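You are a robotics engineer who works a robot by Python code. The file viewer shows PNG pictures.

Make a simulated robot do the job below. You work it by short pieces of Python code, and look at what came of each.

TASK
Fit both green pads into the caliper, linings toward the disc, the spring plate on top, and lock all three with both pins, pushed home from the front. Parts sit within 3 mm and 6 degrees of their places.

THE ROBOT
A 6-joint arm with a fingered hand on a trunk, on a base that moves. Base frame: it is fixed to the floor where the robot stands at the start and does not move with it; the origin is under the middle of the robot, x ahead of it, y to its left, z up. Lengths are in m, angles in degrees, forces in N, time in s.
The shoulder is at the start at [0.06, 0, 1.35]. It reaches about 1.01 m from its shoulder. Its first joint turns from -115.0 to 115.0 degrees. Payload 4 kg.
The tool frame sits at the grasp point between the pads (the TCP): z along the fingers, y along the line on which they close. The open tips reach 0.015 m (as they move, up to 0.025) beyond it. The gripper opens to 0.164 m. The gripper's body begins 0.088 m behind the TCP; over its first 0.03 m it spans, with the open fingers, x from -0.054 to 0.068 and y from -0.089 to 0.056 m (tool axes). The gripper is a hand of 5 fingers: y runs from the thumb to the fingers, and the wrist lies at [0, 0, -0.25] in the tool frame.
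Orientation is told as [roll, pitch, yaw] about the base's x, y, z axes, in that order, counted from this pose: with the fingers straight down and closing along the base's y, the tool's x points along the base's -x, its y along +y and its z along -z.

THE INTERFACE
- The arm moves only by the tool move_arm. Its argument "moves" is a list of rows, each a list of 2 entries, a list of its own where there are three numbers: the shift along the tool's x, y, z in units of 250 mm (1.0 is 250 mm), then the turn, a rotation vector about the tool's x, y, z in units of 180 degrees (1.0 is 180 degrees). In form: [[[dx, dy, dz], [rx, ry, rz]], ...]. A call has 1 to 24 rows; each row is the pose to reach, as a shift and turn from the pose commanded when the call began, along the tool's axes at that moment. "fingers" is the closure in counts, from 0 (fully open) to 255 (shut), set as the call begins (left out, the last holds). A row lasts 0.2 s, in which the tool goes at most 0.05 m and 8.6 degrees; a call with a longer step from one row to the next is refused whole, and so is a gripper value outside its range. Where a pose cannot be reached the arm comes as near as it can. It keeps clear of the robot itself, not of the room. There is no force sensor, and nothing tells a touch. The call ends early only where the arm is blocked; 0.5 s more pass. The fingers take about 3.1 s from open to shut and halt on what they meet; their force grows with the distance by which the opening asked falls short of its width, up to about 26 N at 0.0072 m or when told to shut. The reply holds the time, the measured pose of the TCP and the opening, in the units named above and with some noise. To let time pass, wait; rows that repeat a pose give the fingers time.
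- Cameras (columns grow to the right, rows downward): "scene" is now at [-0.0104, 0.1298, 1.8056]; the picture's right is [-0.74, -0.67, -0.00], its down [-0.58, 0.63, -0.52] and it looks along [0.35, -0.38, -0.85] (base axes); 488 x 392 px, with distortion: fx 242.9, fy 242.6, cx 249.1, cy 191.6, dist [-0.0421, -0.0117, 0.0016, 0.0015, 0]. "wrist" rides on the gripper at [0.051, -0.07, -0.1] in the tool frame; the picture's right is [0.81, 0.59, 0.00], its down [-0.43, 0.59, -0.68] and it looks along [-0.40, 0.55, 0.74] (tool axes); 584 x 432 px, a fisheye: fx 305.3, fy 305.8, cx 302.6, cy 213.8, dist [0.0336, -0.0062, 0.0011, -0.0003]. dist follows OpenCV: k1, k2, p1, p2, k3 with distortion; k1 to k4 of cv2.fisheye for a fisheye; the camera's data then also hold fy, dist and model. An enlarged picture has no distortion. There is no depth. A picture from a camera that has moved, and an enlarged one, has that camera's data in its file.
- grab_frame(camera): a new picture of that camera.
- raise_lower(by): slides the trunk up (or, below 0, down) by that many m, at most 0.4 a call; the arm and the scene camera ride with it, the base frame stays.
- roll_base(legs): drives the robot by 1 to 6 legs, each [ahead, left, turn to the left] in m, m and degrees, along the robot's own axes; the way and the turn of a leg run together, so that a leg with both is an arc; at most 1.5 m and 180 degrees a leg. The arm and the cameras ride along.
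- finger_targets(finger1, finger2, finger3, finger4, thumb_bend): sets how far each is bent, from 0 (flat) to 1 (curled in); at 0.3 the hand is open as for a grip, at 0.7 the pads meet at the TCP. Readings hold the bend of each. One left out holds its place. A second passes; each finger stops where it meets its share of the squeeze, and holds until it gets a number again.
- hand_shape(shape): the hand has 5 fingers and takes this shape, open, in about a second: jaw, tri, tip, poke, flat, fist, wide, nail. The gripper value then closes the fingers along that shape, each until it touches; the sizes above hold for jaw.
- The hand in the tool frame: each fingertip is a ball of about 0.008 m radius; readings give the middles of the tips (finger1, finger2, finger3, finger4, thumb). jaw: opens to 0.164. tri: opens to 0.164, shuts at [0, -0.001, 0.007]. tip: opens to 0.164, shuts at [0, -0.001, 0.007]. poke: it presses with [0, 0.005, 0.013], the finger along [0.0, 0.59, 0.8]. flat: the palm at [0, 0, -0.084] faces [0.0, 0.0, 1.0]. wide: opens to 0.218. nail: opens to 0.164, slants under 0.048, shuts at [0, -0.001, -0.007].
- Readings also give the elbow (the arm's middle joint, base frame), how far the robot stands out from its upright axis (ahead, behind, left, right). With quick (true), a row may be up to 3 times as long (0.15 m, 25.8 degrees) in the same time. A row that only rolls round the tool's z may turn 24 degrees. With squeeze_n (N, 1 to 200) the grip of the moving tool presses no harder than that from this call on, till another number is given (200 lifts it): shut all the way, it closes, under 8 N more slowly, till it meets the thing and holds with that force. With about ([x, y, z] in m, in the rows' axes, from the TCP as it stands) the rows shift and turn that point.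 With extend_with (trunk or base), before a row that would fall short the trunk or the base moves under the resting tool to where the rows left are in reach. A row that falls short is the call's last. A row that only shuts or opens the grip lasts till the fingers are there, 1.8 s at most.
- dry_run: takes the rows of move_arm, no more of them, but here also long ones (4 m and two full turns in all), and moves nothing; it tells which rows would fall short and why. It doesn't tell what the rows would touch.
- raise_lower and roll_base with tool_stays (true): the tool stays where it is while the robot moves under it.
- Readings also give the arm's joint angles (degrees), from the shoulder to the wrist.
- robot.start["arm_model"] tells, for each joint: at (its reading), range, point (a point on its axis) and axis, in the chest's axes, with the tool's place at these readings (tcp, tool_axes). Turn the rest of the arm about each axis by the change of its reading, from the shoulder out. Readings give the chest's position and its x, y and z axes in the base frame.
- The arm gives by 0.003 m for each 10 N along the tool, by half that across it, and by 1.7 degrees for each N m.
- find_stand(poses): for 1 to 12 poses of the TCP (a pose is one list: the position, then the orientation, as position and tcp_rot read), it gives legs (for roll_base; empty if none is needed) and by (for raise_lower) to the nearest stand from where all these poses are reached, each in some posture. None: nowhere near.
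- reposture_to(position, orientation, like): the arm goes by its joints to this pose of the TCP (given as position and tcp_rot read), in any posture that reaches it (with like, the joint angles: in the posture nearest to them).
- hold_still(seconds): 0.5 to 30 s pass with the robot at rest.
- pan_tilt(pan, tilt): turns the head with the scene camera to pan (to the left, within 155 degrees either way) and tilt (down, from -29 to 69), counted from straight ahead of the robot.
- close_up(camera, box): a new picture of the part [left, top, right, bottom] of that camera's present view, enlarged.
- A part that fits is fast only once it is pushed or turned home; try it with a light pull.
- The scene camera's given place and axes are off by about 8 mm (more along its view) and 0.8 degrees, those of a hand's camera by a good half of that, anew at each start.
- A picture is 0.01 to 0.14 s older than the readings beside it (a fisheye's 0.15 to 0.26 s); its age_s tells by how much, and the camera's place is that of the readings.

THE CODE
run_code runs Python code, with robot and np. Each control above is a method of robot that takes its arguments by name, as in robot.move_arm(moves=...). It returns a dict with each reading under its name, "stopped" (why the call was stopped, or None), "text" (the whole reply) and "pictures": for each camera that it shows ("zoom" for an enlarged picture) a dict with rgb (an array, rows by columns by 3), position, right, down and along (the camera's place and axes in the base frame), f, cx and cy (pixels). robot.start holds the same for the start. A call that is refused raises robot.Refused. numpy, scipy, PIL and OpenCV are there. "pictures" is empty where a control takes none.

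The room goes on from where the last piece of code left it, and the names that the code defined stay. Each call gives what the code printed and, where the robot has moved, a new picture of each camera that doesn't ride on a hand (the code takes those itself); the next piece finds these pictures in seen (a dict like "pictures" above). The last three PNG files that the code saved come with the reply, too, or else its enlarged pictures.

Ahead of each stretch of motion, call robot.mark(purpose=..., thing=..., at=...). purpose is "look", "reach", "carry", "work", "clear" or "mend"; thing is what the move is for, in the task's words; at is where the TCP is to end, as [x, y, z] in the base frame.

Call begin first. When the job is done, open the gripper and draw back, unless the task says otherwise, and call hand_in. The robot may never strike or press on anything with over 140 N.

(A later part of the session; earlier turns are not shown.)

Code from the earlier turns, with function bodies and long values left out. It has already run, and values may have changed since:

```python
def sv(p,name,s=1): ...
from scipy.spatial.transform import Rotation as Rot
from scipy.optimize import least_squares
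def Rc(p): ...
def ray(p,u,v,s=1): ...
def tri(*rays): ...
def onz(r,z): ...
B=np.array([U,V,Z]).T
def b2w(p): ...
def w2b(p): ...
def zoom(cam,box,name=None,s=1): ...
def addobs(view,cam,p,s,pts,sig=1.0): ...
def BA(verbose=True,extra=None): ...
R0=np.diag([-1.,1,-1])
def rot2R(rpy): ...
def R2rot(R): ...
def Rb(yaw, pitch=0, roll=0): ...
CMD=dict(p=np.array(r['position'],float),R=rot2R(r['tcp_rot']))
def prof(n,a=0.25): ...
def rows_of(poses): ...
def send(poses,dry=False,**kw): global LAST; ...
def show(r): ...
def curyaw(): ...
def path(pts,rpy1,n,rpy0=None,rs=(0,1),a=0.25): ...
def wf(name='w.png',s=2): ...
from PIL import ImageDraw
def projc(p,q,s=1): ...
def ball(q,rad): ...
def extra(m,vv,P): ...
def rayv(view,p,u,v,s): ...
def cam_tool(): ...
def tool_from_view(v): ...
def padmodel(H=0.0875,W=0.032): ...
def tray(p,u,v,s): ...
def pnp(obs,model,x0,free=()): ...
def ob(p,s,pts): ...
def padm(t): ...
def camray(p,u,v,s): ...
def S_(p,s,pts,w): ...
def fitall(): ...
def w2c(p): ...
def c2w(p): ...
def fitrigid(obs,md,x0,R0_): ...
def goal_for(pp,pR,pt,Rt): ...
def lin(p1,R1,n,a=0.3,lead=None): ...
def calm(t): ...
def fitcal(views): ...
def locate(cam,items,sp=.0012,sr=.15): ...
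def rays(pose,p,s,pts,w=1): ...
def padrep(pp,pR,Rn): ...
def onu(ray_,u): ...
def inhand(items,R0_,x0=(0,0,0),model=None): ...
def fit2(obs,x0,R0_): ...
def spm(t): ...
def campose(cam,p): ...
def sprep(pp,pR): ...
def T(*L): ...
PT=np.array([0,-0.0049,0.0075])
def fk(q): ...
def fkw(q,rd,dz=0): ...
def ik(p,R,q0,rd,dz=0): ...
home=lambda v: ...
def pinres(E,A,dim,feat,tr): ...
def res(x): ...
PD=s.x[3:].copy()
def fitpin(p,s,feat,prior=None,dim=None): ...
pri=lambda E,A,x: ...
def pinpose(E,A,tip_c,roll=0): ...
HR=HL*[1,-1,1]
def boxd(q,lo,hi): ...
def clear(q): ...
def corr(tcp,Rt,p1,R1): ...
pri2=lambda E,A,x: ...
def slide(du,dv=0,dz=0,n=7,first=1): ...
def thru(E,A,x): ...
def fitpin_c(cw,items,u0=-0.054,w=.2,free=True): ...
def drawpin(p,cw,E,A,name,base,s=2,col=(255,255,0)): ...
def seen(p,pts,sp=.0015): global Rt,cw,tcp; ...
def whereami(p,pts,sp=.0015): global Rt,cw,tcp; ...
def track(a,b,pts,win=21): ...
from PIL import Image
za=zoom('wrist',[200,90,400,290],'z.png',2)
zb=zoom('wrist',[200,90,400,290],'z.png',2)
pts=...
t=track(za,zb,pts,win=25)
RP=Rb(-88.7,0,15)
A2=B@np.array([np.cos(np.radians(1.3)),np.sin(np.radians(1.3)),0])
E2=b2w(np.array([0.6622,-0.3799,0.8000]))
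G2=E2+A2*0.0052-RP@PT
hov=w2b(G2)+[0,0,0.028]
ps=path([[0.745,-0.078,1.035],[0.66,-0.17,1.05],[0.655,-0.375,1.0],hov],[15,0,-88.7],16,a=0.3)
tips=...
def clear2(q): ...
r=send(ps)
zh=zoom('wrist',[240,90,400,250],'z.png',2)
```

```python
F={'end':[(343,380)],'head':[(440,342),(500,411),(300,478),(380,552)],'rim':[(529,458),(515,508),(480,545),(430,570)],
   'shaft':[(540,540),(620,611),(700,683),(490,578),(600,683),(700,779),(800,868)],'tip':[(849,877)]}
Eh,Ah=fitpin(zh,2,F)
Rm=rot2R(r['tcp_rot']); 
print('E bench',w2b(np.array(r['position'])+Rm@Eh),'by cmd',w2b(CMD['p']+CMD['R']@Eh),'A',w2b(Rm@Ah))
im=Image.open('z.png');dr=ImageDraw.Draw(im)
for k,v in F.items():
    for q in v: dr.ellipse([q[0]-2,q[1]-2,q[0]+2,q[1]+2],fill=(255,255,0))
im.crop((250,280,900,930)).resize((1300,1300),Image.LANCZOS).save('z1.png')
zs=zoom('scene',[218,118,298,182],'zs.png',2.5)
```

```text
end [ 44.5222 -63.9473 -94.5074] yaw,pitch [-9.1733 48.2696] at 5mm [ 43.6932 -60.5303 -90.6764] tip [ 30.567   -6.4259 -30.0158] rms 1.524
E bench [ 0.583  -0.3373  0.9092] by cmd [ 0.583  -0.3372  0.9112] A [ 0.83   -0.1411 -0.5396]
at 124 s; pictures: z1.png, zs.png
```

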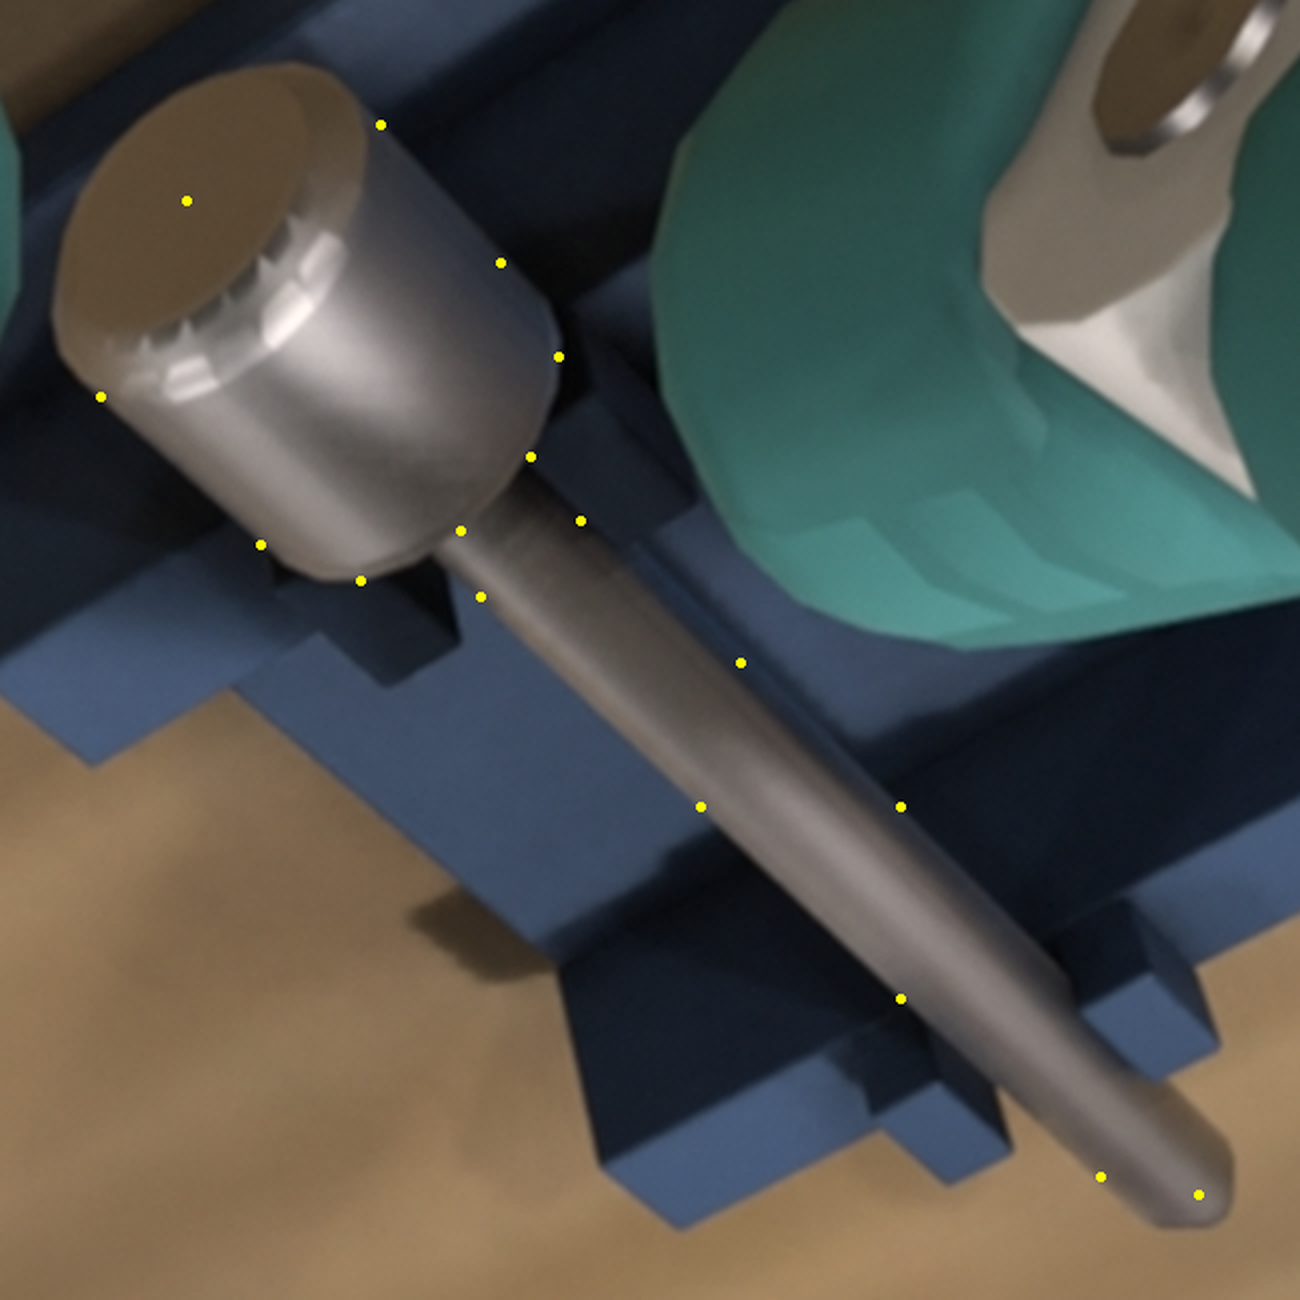

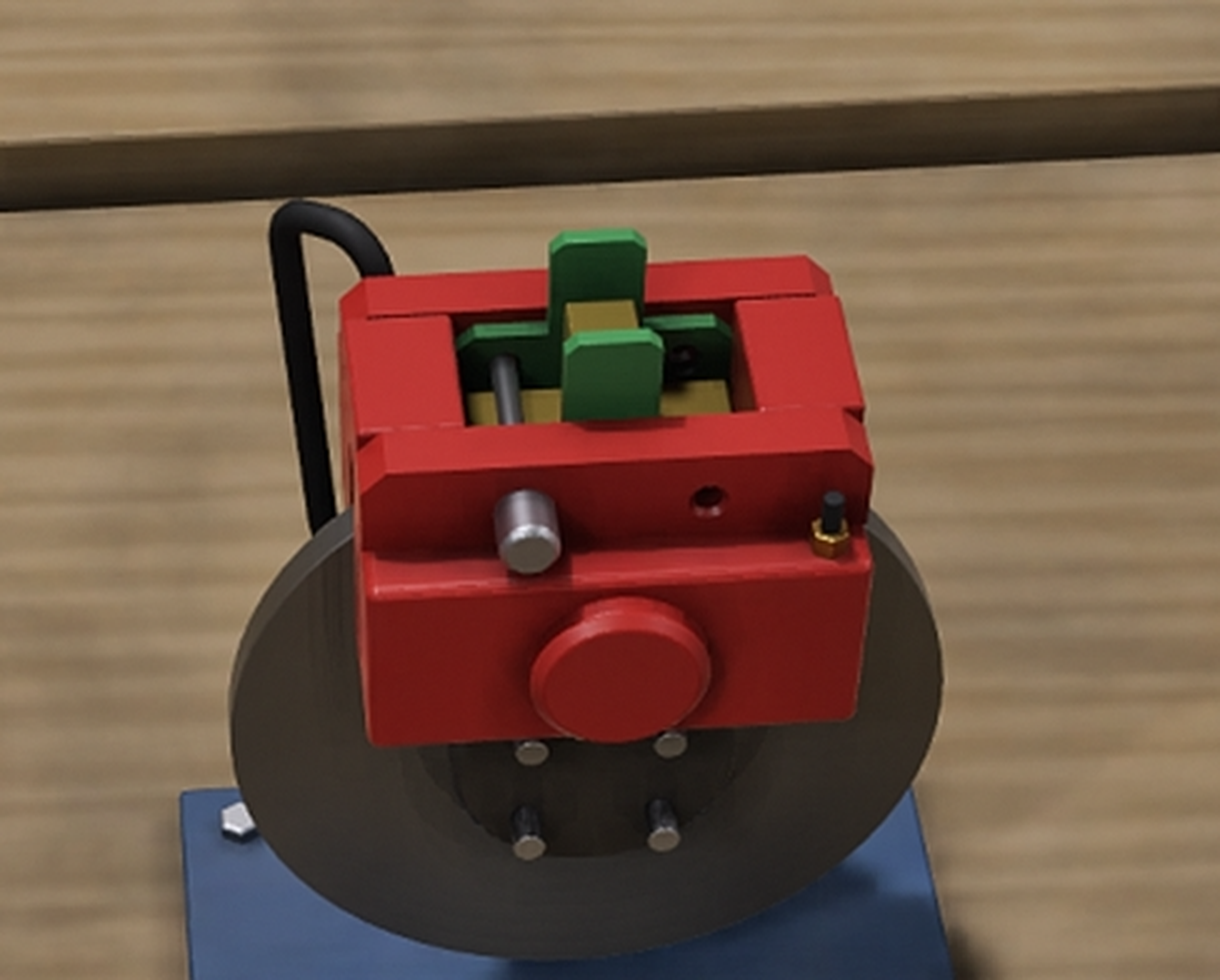

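```python
def fitpin(p,s,feat,prior=None,dim=None,x0=None):
    dim=PD if dim is None else dim
    def unp(x): 
        A=np.array([np.sin(x[3]),np.cos(x[3])*np.cos(x[4]),np.cos(x[3])*np.sin(x[4])]);return x[:3],A
    def res(x):
        E,A=unp(x);o=pinres(E,A,dim,feat,lambda u,v:tray(p,u,v,s))
        return np.r_[o,prior(E,A,x) if prior else []]
    z=least_squares(res,[0,-.01,.006,0,np.radians(15)] if x0 is None else x0,x_scale=1e-3);E,A=unp(z.x)
    print('end',E*1e3,'yaw,pitch',np.degrees(z.x[3:]),'at 5mm',(E+A*.0052)*1e3,'tip',(E+A*dim[3])*1e3,'rms',np.sqrt(np.mean(z.fun**2)).round(3),np.round(z.fun,2))
    return E,A
F={'end':[(343,380)],'head':[(440,342),(500,411),(300,478),(380,552)],'rim':[(529,458),(514,507),(477,544),(430,570)],
   'shaft':[(560,561),(830,820),(490,576),(600,683),(700,779),(800,866)],'tip':[(849,877)]}
Rm=rot2R(r['tcp_rot']); 
E0=Rm.T@(E2-np.array(r['position'])); print(E0)
for pr in (None, lambda E,A,x:[(x[4]-np.radians(15))/np.radians(.3)*.2], lambda E,A,x:[(x[4]-np.radians(15))/np.radians(.3)*.2,((np.array(r['position'])+Rm@E)[2]-0.8)/.0005*.2]):
    Eh,Ah=fitpin(zh,2,F,prior=pr,x0=list(E0)+[0,np.radians(15)])
    print('E bench',w2b(np.array(r['position'])+Rm@Eh),'by cmd',w2b(CMD['p']+CMD['R']@Eh),'A',w2b(Rm@Ah))
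```

```text
[ 0.0003 -0.017   0.0315]
end [  2.4184 -16.408   34.2268] yaw,pitch [-0.5213 16.2888] at 5mm [  2.3711 -11.417   35.6852] tip [ 1.622  67.6112 58.7779] rms 0.273 [ 0.11  0.19 -0.03  0.25 -0.04 -0.01  0.14  0.17  0.09 -0.22  0.07 -0.89 -0.21 -0.33 -0.09  0.06 -0.41  0.01]
E bench [ 0.6634 -0.3778  0.7975] by cmd [ 0.6631 -0.3775  0.7992] A [ 0.9997  0.0153 -0.0207]
end [  1.3494 -14.9569  37.2919] yaw,pitch [-0.2055 15.425 ] at 5mm [ 1.3307 -9.9443 38.675 ] tip [ 1.0355 69.4259 60.5744] rms 0.289 [ 0.24  0.17  0.02  0.39  0.1   0.16  0.29  0.24  0.15 -0.16  0.14 -0.84 -0.13 -0.28 -0.06  0.08 -0.43 -0.15  0.28]
E bench [ 0.6656 -0.3788  0.7949] by cmd [ 0.6654 -0.3785  0.7966] A [ 0.9998  0.0208 -0.0057]
end [  3.3918 -17.9879  31.365 ] yaw,pitch [ 0.2108 14.6845] at 5mm [  3.4109 -12.9578  32.6832] tip [ 3.7138 66.6887 53.555 ] rms 0.294 [-0.12  0.22 -0.13  0.11 -0.19 -0.16 -0.02  0.03  0.04 -0.26 -0.05 -0.95 -0.37 -0.39 -0.16 -0.   -0.46 -0.15 -0.21 -0.07]
E bench [ 0.6611 -0.3769  0.7998] by cmd [ 0.6609 -0.3765  0.8016] A [0.9996 0.0281 0.0072]
at 124 s; pictures: none, as the robot has not moved
```

```python
F['shaft']=[(560,561),(775,757),(490,576),(600,683),(700,779)]
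for pr in (None, lambda E,A,x:[(x[4]-np.radians(15))/np.radians(.3)*.2], lambda E,A,x:[(x[4]-np.radians(15))/np.radians(.3)*.2,((np.array(r['position'])+Rm@E)[2]-0.7985)/.001*.2]):
    Eh,Ah=fitpin(zh,2,F,prior=pr,x0=list(E0)+[0,np.radians(15)])
    print('E bench',w2b(np.array(r['position'])+Rm@Eh),'by cmd',w2b(CMD['p']+CMD['R']@Eh),'A',w2b(Rm@Ah))
print(r['text'])
```

```text
end [  2.7311 -16.8451  33.3572] yaw,pitch [-0.5855 16.4696] at 5mm [  2.6779 -11.8587  34.8313] tip [ 1.8366 67.0954 58.173 ] rms 0.267 [ 0.06  0.19 -0.05  0.19 -0.09 -0.04  0.11  0.15  0.08 -0.22  0.07 -0.91  0.28 -0.33 -0.1   0.07 -0.01]
E bench [ 0.6628 -0.3775  0.7982] by cmd [ 0.6625 -0.3772  0.7999] A [ 0.9996  0.0141 -0.0239]
end [  3.2816 -17.832   31.682 ] yaw,pitch [ 0.2539 14.6172] at 5mm [  3.3047 -12.8004  32.9943] tip [ 3.6695 66.8704 53.7725] rms 0.278 [-0.11  0.22 -0.12  0.12 -0.18 -0.14 -0.    0.03  0.04 -0.25 -0.05 -0.96  0.14 -0.38 -0.14  0.02 -0.15 -0.26]
E bench [ 0.6614 -0.377   0.7996] by cmd [ 0.6611 -0.3766  0.8013] A [0.9995 0.0289 0.0084]
end [  3.0696 -17.5269  32.2748] yaw,pitch [ 0.3073 14.5179] at 5mm [  3.0975 -12.493   33.5783] tip [ 3.5392 67.2132 54.2184] rms 0.273 [-0.07  0.22 -0.11  0.15 -0.15 -0.12  0.02  0.04  0.04 -0.26 -0.05 -0.95  0.14 -0.37 -0.13  0.03 -0.18 -0.32  0.11]
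E bench [ 0.6618 -0.3772  0.7991] by cmd [ 0.6615 -0.3768  0.8008] A [0.9995 0.0298 0.0101]
t: 123.9
position: [0.5132, -0.5748, 0.8348]
tcp_rot: [15.1, -0.2, -107.3]
grip_width: 0.0209
shape: fingers
bend: [0.6, 0.0, 0.0, 0.6, 0.58]
fingertips: [[0.0264, -0.0088, 0.0066], [0.0679, 0.0952, -0.0115], [-0.0686, 0.0957, -0.0109], [-0.0276, -0.0088, 0.0056], [-0.0009, -0.0333, 0.0058]]
joint angles: [24.8, 27.7, 0.0, 118.7, 18.4, 20.8, -42.5]
elbow: [0.2609, -0.3807, 1.3951]
joints allow a turn about the tool's z of: [210.0, -130.0]
trunk travel left (down, up): [-0.625, 0.365]
robot x, y, heading: [0.0649, -0.2256, -18.2]
stands out: [0.644, 0.349, 0.308, 0.309]
chest position: [0.0628, -0.2252, 1.0998]
chest axes: [[0.949, -0.3153, -0.0013], [0.3153, 0.949, -0.0002], [0.0013, -0.0002, 1.0]]
head pan, tilt: [-4.9, 52.0]
at 124 s; pictures: none, as the robot has not moved
```

```python
G2=b2w(np.array([0.6703,-0.3773,0.8085]))
robot.mark(purpose='reach',thing='second pin',at=[float(x) for x in G2])
r=send(lin(G2,RP,6,lead=.5))
zg=zoom('wrist',[240,110,400,270],'z.png',2)
```

```text
t 126.0 stopped None pos_b [ 0.6701 -0.3768  0.8089] err mm [-0.2  0.5  0.4] rot err [-0.2 -0.1  0.1] grip 0.0209 joints [24.3, 31.3, 0.0, 118.6, 21.5, 17.4, -45.4] chest [0.0628, -0.2252, 1.0998]
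at 126 s; pictures: scene, z.png
```

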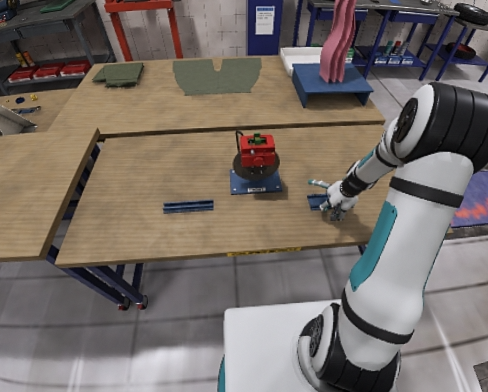

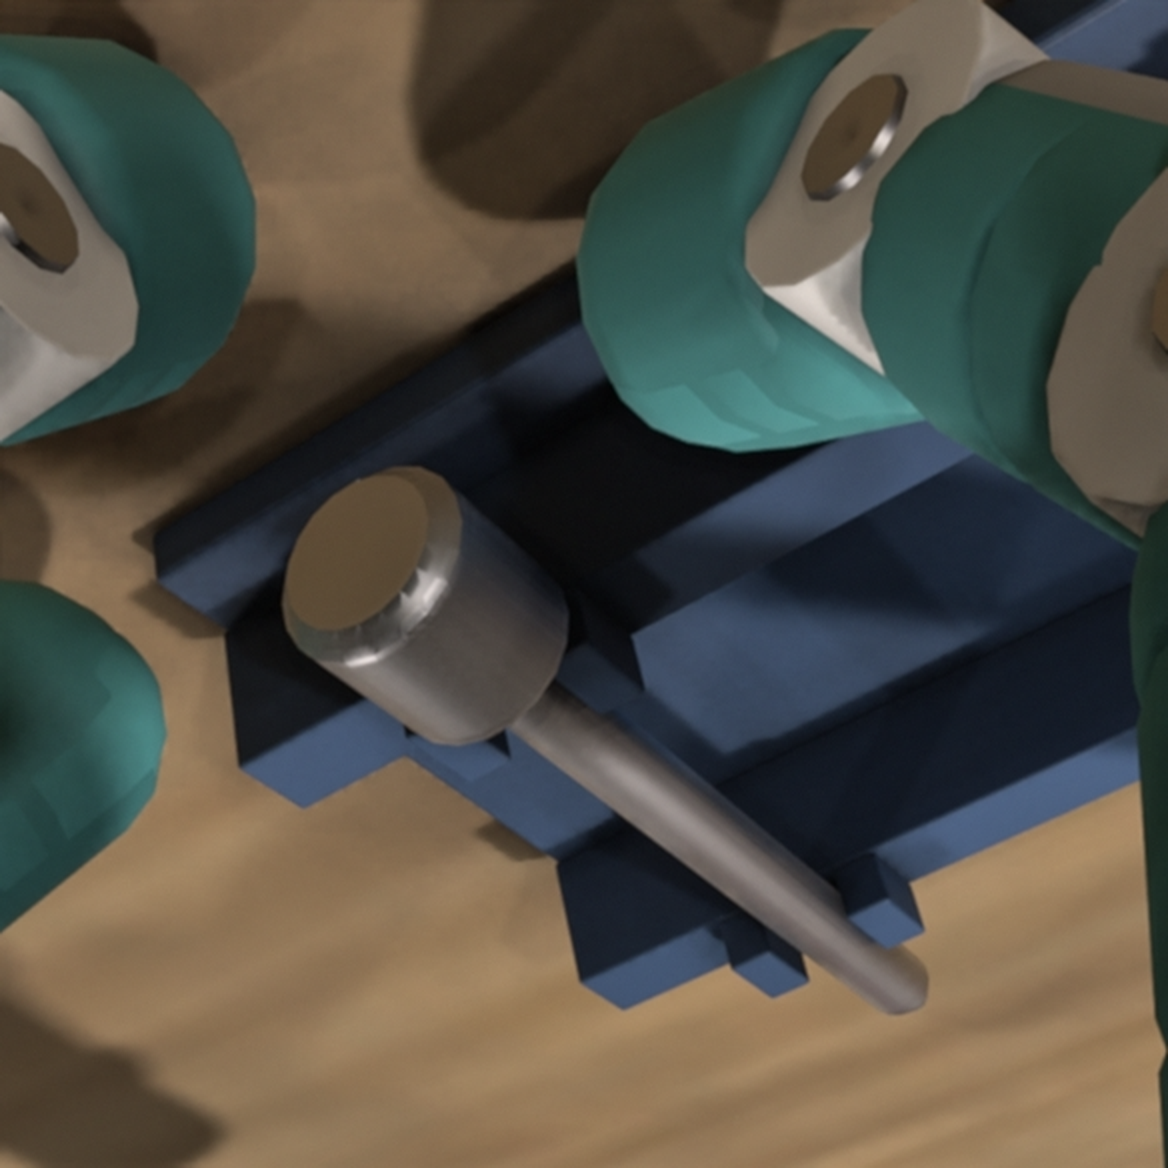

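```python
Fg={'end':[(359,552)],'head':[(470,501),(540,570),(320,665),(400,722)],'rim':[(568,620),(556,673),(515,721),(460,745)],
   'shaft':[(575,695),(700,782),(830,885),(530,747),(640,829),(820,963)],'tip':[(908,995)]}
Rm=rot2R(r['tcp_rot'])
for pr in (None, lambda E,A,x:[(x[4]-np.radians(15))/np.radians(.3)*.2]):
    Eg,Ag=fitpin(zg,2,Fg,prior=pr)
    print('E bench',w2b(np.array(r['position'])+Rm@Eg),'by cmd',w2b(CMD['p']+CMD['R']@Eg),'A',w2b(Rm@Ag))
im=Image.open('z.png');dr=ImageDraw.Draw(im)
for k,v in Fg.items():
    for q in v: dr.ellipse([q[0]-2,q[1]-2,q[0]+2,q[1]+2],fill=(255,255,0))
a=np.array(im.crop((270,420,950,1050)).resize((1360,1260),Image.LANCZOS)).astype(float)
Image.fromarray((255*(a/255)**.6).astype(np.uint8)).save('z1.png')
```

```text
end [-0.1598 -9.405   5.1098] yaw,pitch [-0.7237 16.2804] at 5mm [-0.2255 -4.414   6.5675] tip [-1.2655 74.6146 29.6476] rms 0.285 [ 0.06  0.17 -0.07  0.38  0.02 -0.04 -0.03  0.13  0.07 -0.11 -0.09 -1.06 -0.17  0.13 -0.01 -0.08 -0.23  0.01]
E bench [ 0.6623 -0.3771  0.8015] by cmd [ 0.6625 -0.3776  0.8011] A [ 0.9997  0.0117 -0.0206]
end [-1.2769 -7.8085  7.5438] yaw,pitch [-0.3765 15.5805] at 5mm [-1.3111 -2.7997  8.9404] tip [-1.8522 76.5095 31.0549] rms 0.307 [ 0.16  0.14 -0.    0.51  0.15  0.14  0.13  0.2   0.13 -0.05  0.   -1.03 -0.1   0.21  0.05 -0.04 -0.25 -0.19  0.39]
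E bench [ 0.6645 -0.3782  0.7996] by cmd [ 0.6647 -0.3787  0.7992] A [ 0.9998  0.0178 -0.0084]
at 126 s; pictures: z1.png
```

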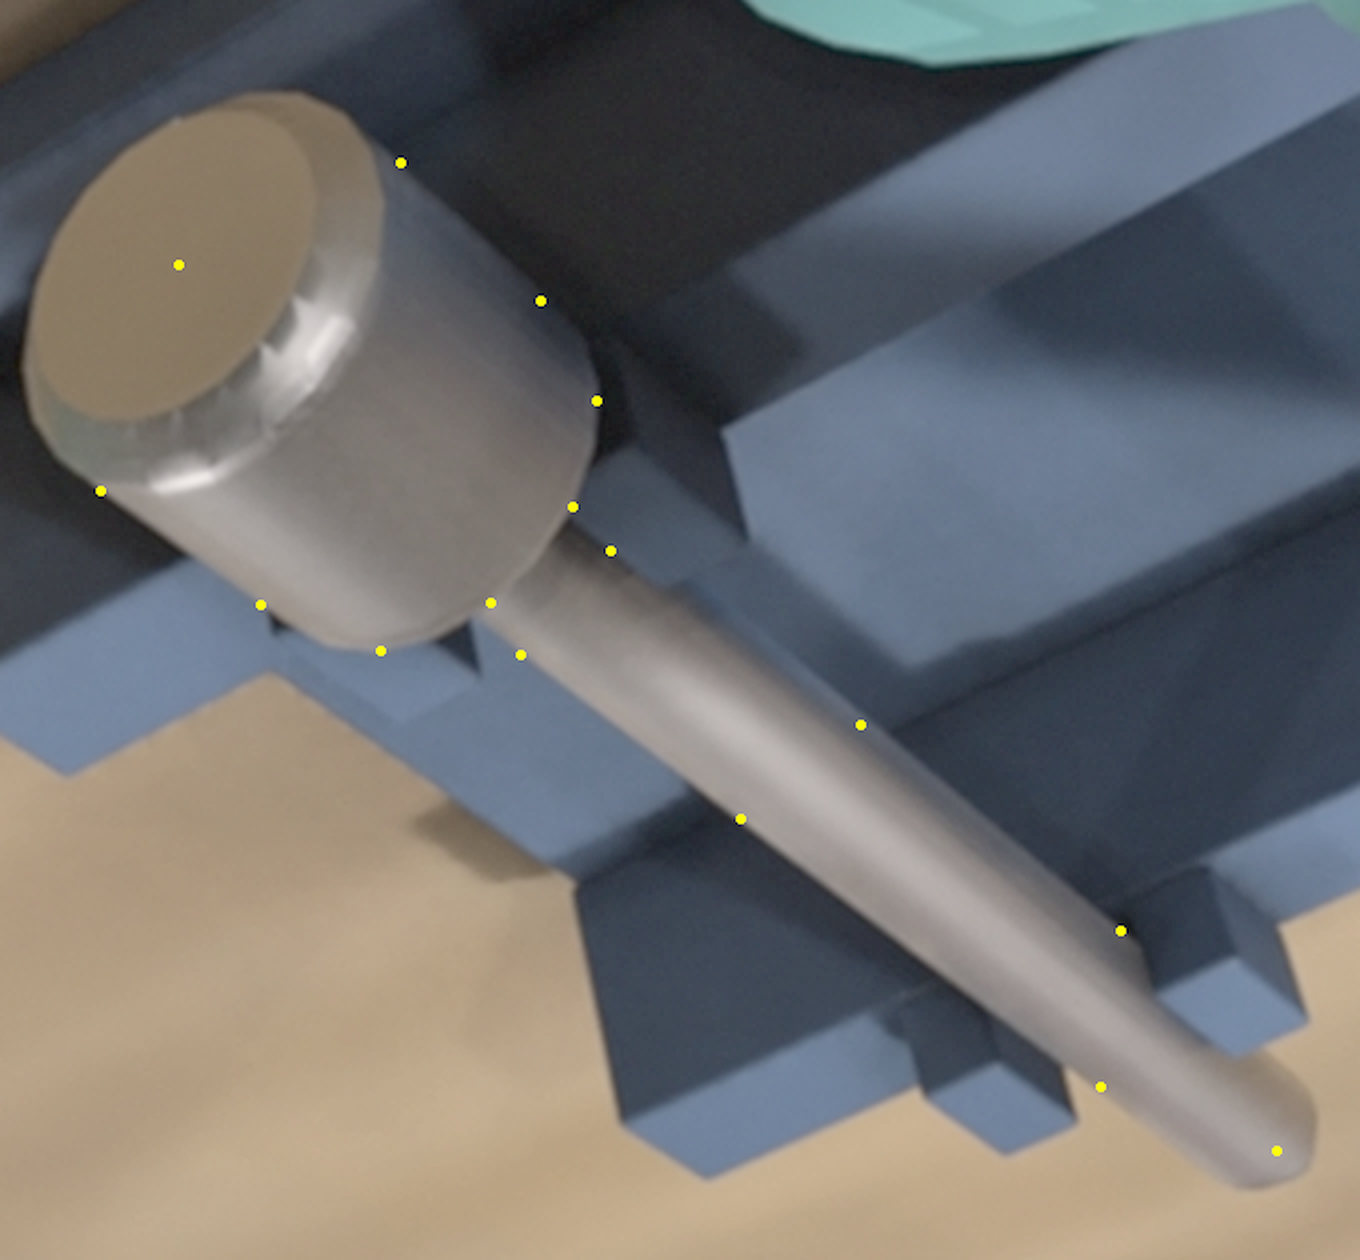

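```python
r=robot.finger_targets(finger1=0.72,finger4=0.72); print(r['bend'],r['fingertips'])
zg2=zoom('wrist',[240,110,400,270],'z0.png',2)
goal0=pinpose(np.array([0.0002,-0.0073,0.0034]),np.array([0,np.cos(np.radians(19.1)),np.sin(np.radians(19.1))]),HR+[-0.010,0,0])
robot.mark(purpose='carry',thing='second pin',at=[float(x) for x in goal0[0]])
r=send(lin(CMD['p']+[0,0,0.020],CMD['R'],4)); print(r['bend'],r['fingertips'])
zl=zoom('wrist',[240,110,400,270],'z.png',2)
```

```text
[0.68, 0.0, 0.0, 0.66, 0.58] [[0.0125, -0.0018, 0.0089], [0.0679, 0.0952, -0.0115], [-0.0686, 0.0957, -0.0109], [-0.0132, -0.0035, 0.0091], [-0.0009, -0.0333, 0.0058]]
t 128.5 stopped None pos_b [ 0.6704 -0.3773  0.8267] err mm [ 0.1  0.  -1.8] rot err [-0.2 -0.1  0.1] grip 0.018 joints [24.4, 28.6, 0.0, 118.9, 19.1, 19.6, -42.8] chest [0.0627, -0.2252, 1.0998]
[0.68, 0.0, 0.0, 0.66, 0.58] [[0.0125, -0.0018, 0.0089], [0.0679, 0.0952, -0.0115], [-0.0686, 0.0957, -0.0109], [-0.0132, -0.0035, 0.0091], [-0.0009, -0.0333, 0.0058]]
at 128 s; pictures: scene, z0.png, z.png
```

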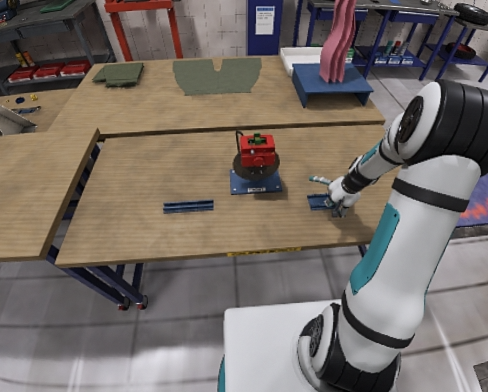

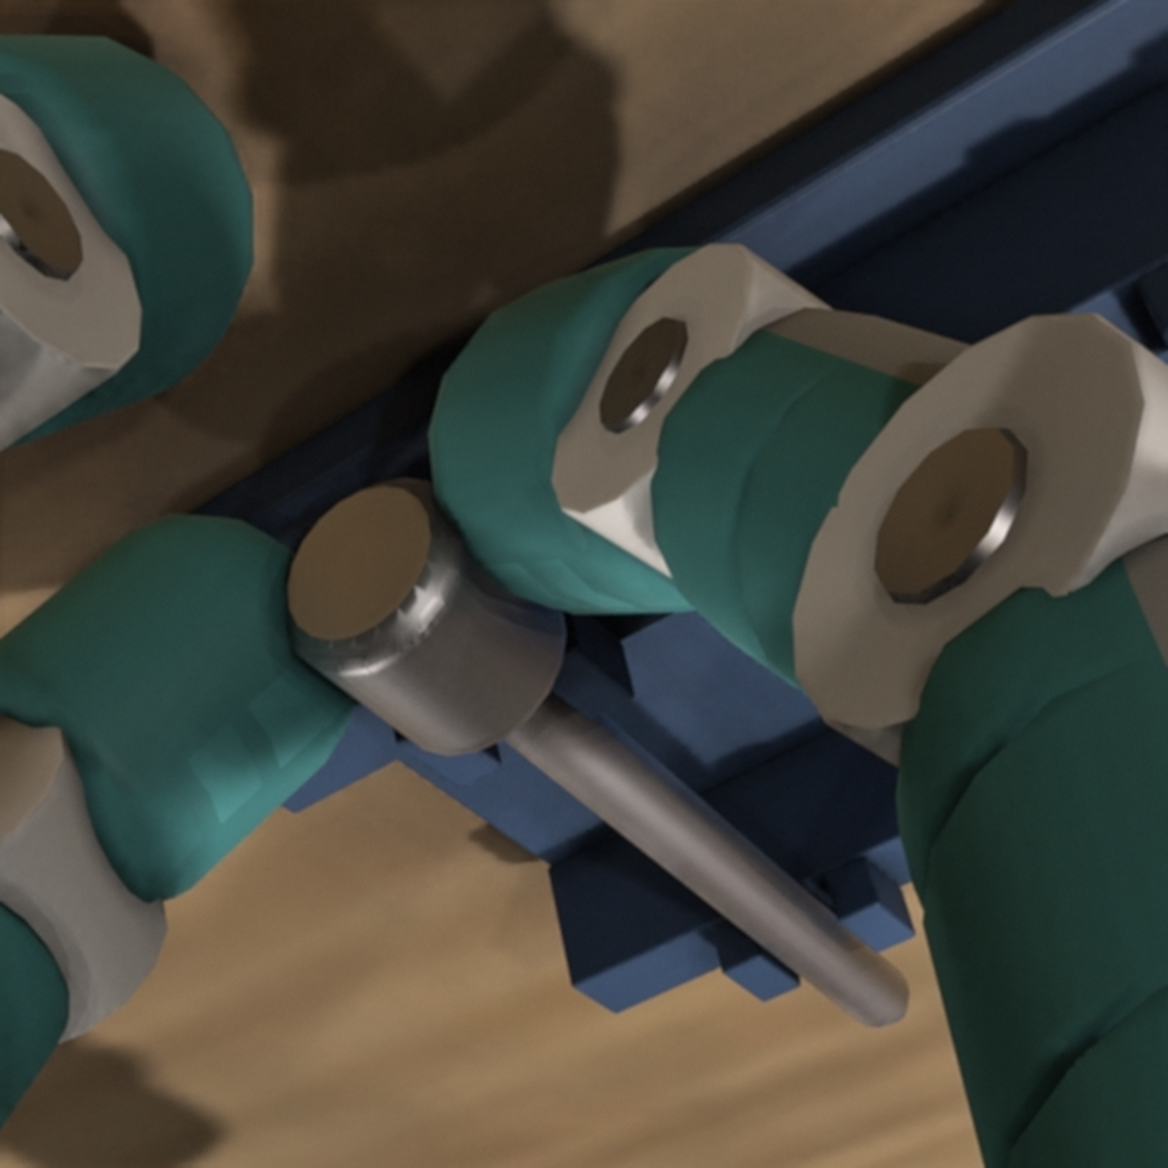

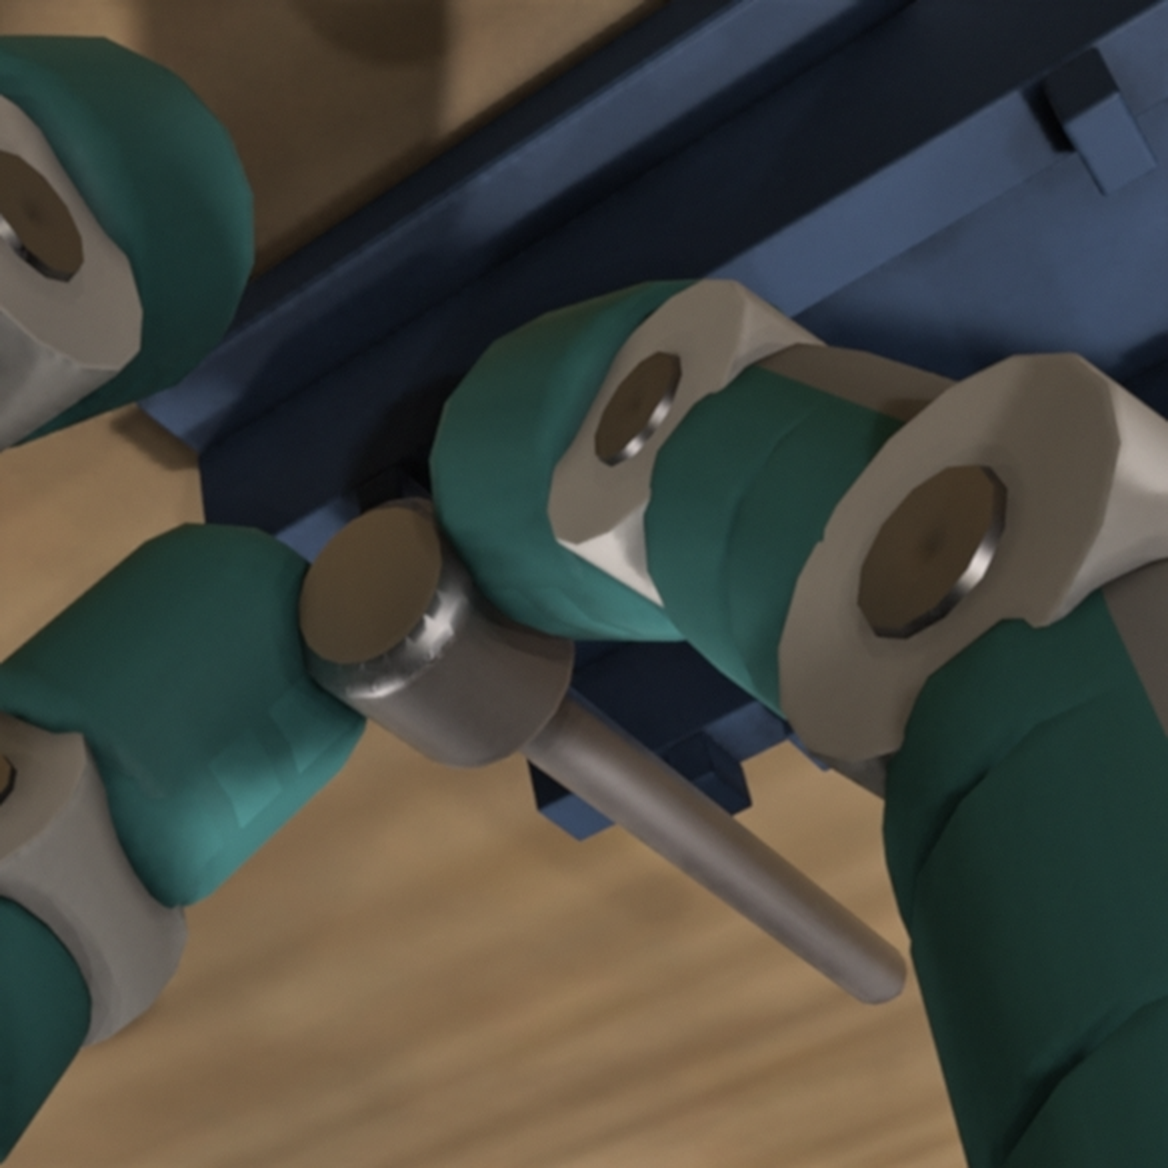

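```python
zl2=zoom('wrist',[240,110,400,270],'z.png',2)
print(track(zl,zl2,{'end':(372,583),'tip':(885,985)}))
Fl={'end':[(372,584)],'head':[(335,695),(420,750)],'rim':[(574,660),(565,697),(525,743),(475,767)],
   'shaft':[(600,711),(750,832),(870,930),(540,769),(680,868),(830,975)],'tip':[(886,984)]}
for pr in (None,pri):
    El,Al=fitpin(zl2,2,Fl,prior=pr)
im=Image.open('z.png');dr=ImageDraw.Draw(im)
for k,v in Fl.items():
    for q in v: dr.ellipse([q[0]-2,q[1]-2,q[0]+2,q[1]+2],fill=(255,255,0))
a=np.array(im.crop((270,420,950,1050)).resize((1360,1260),Image.LANCZOS)).astype(float)
Image.fromarray((255*(a/255)**.6).astype(np.uint8)).save('z1.png')
import os; os.remove('z.png')
```

```text
{'end': (371.6000061035156, 582.7000122070312), 'tip': (884.5, 983.5)}
end [-2.1086 -5.5401  7.5066] yaw,pitch [-0.1901 16.3019] at 5mm [-2.1258 -0.5492  8.9662] tip [-2.3989 78.4766 32.0778] rms 0.124 [ 0.04  0.12 -0.05  0.17 -0.01  0.05  0.12 -0.14 -0.07  0.02 -0.08 -0.25  0.1  -0.09 -0.26 -0.02]
end [-0.3397 -8.037   4.0815] yaw,pitch [-0.7177 16.9068] at 5mm [-0.4049 -3.0622  5.5936] tip [-1.4362 75.7094 29.5365] rms 0.155 [-0.18  0.08 -0.14  0.08 -0.1  -0.06  0.06 -0.14 -0.07 -0.14 -0.17 -0.27  0.09 -0.13 -0.35 -0.04 -0.16]
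at 128 s; pictures: z1.png
```

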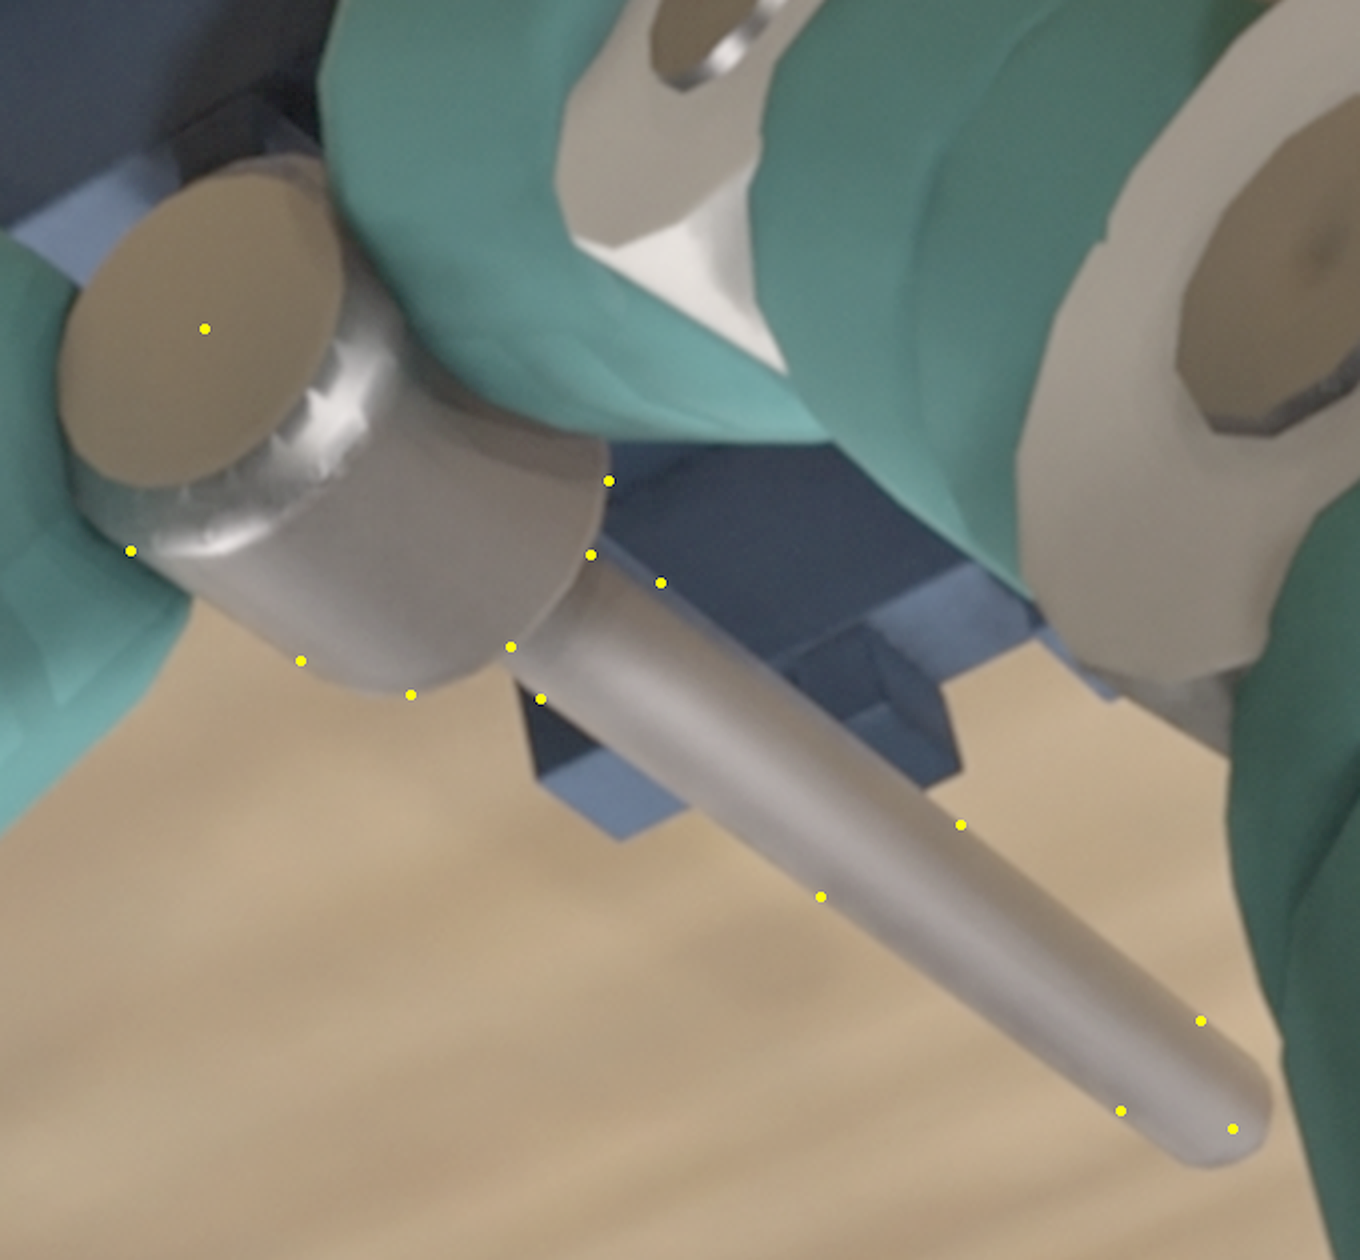

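```python
def Aof(yaw,pitch):
    y,p_=np.radians([yaw,pitch]);return np.array([np.sin(y),np.cos(y)*np.cos(p_),np.cos(y)*np.sin(p_)])
Ei,Ai=np.array([-0.0001,-0.0077,0.0036]),Aof(0,18.8)
gp,gR=pinpose(Ei,Ai,HR+[-0.012,0,0.0015])
gb=w2b(gp); e=Rot.from_matrix(B.T@gR@R0.T).as_euler('xyz',degrees=True); print(gb,e)
c=w2b(CMD['p'])
ps=path([[c[0]-.005,c[1],0.94],[0.655,-0.27,1.02],[0.655,gb[1]-.005,1.02],gb],e,14,a=0.3)
for p_,R_ in ps: print(np.round(w2b(p_),3),np.round([clear2(p_+R_@t)*1e3 for t in list(tips[[1,2,4]])+[Ei+Ai*PD[3]]]),np.round(w2c(p_+R_@(Ei+Ai*PD[3]))*1e3))
send(ps,dry=True)
```

```text
[ 0.6941 -0.1209  0.9988] [ 18.8      0.     -88.8229]
[ 0.67  -0.377  0.833] [122. 256. 238. 190.] [ -56. -277. -183.]
[ 0.669 -0.376  0.846] [121. 255. 238. 189.] [ -56. -276. -169.]
[ 0.668 -0.372  0.868] [117. 251. 235. 185.] [ -57. -272. -148.]
[ 0.666 -0.361  0.896] [107. 240. 228. 175.] [ -59. -261. -118.]
[ 0.664 -0.341  0.927] [ 89. 221. 214. 156.] [ -61. -240.  -87.]
[ 0.662 -0.315  0.953] [ 71. 197. 197. 131.] [ -62. -214.  -61.]
[ 0.661 -0.284  0.974] [ 65. 172. 180. 103.] [ -62. -184.  -39.]
[ 0.661 -0.251  0.99 ] [ 53. 148. 165.  75.] [ -62. -150.  -23.]
[ 0.662 -0.216  1.001] [ 52. 125. 155.  55.] [ -60. -115.  -11.]
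[ 0.666 -0.18   1.008] [ 53. 105. 142.  41.] [-55. -79.  -4.]
[ 0.672 -0.15   1.009] [ 48.  80. 127.  24.] [-48. -49.  -2.]
[ 0.681 -0.13   1.006] [ 45.  61. 115.  20.] [-39. -30.  -5.]
[ 0.69  -0.122  1.001] [ 39.  50. 104.  14.] [-30. -22. -10.]
[ 0.694 -0.121  0.999] [ 36.  48. 101.  11.] [-26. -21. -12.]
steps 14 0.0369618715639985 0.38795774496756286
every row is in reach
fingertips at the last pose, as now bent (base frame): [[0.623, -0.326, 0.99], [0.722, -0.298, 1.039], [0.681, -0.429, 1.039], [0.615, -0.35, 0.988], [0.591, -0.329, 0.982]]
at 128 s; pictures: scene
```

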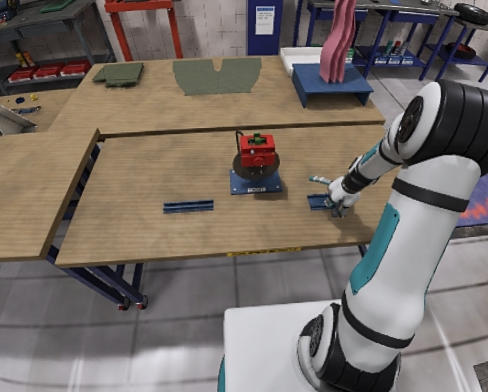

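```python
r=send(ps); print(r['bend'],r['fingertips'])
zp=zoom('wrist',[240,110,400,270],'z.png',2)
zq=zoom('wrist',[300,160,420,280],'z1.png',2)
zs=zoom('scene',[225,125,295,181],'zs.png',2.5)
```

```text
t 132.3 stopped None pos_b [ 0.6954 -0.1218  0.9968] err mm [ 1.2 -0.8 -2. ] rot err [-0.2  -0.    0.22] grip 0.018 joints [-9.0, 6.8, 0.0, 119.6, -4.6, 35.0, 11.3] chest [0.0627, -0.2245, 1.0987]
[0.68, 0.0, 0.0, 0.66, 0.58] [[0.0125, -0.0018, 0.0089], [0.0679, 0.0952, -0.0115], [-0.0686, 0.0957, -0.0109], [-0.0132, -0.0035, 0.0091], [-0.0009, -0.0333, 0.0058]]
at 132 s; pictures: scene, z.png, z1.png, zs.png
```

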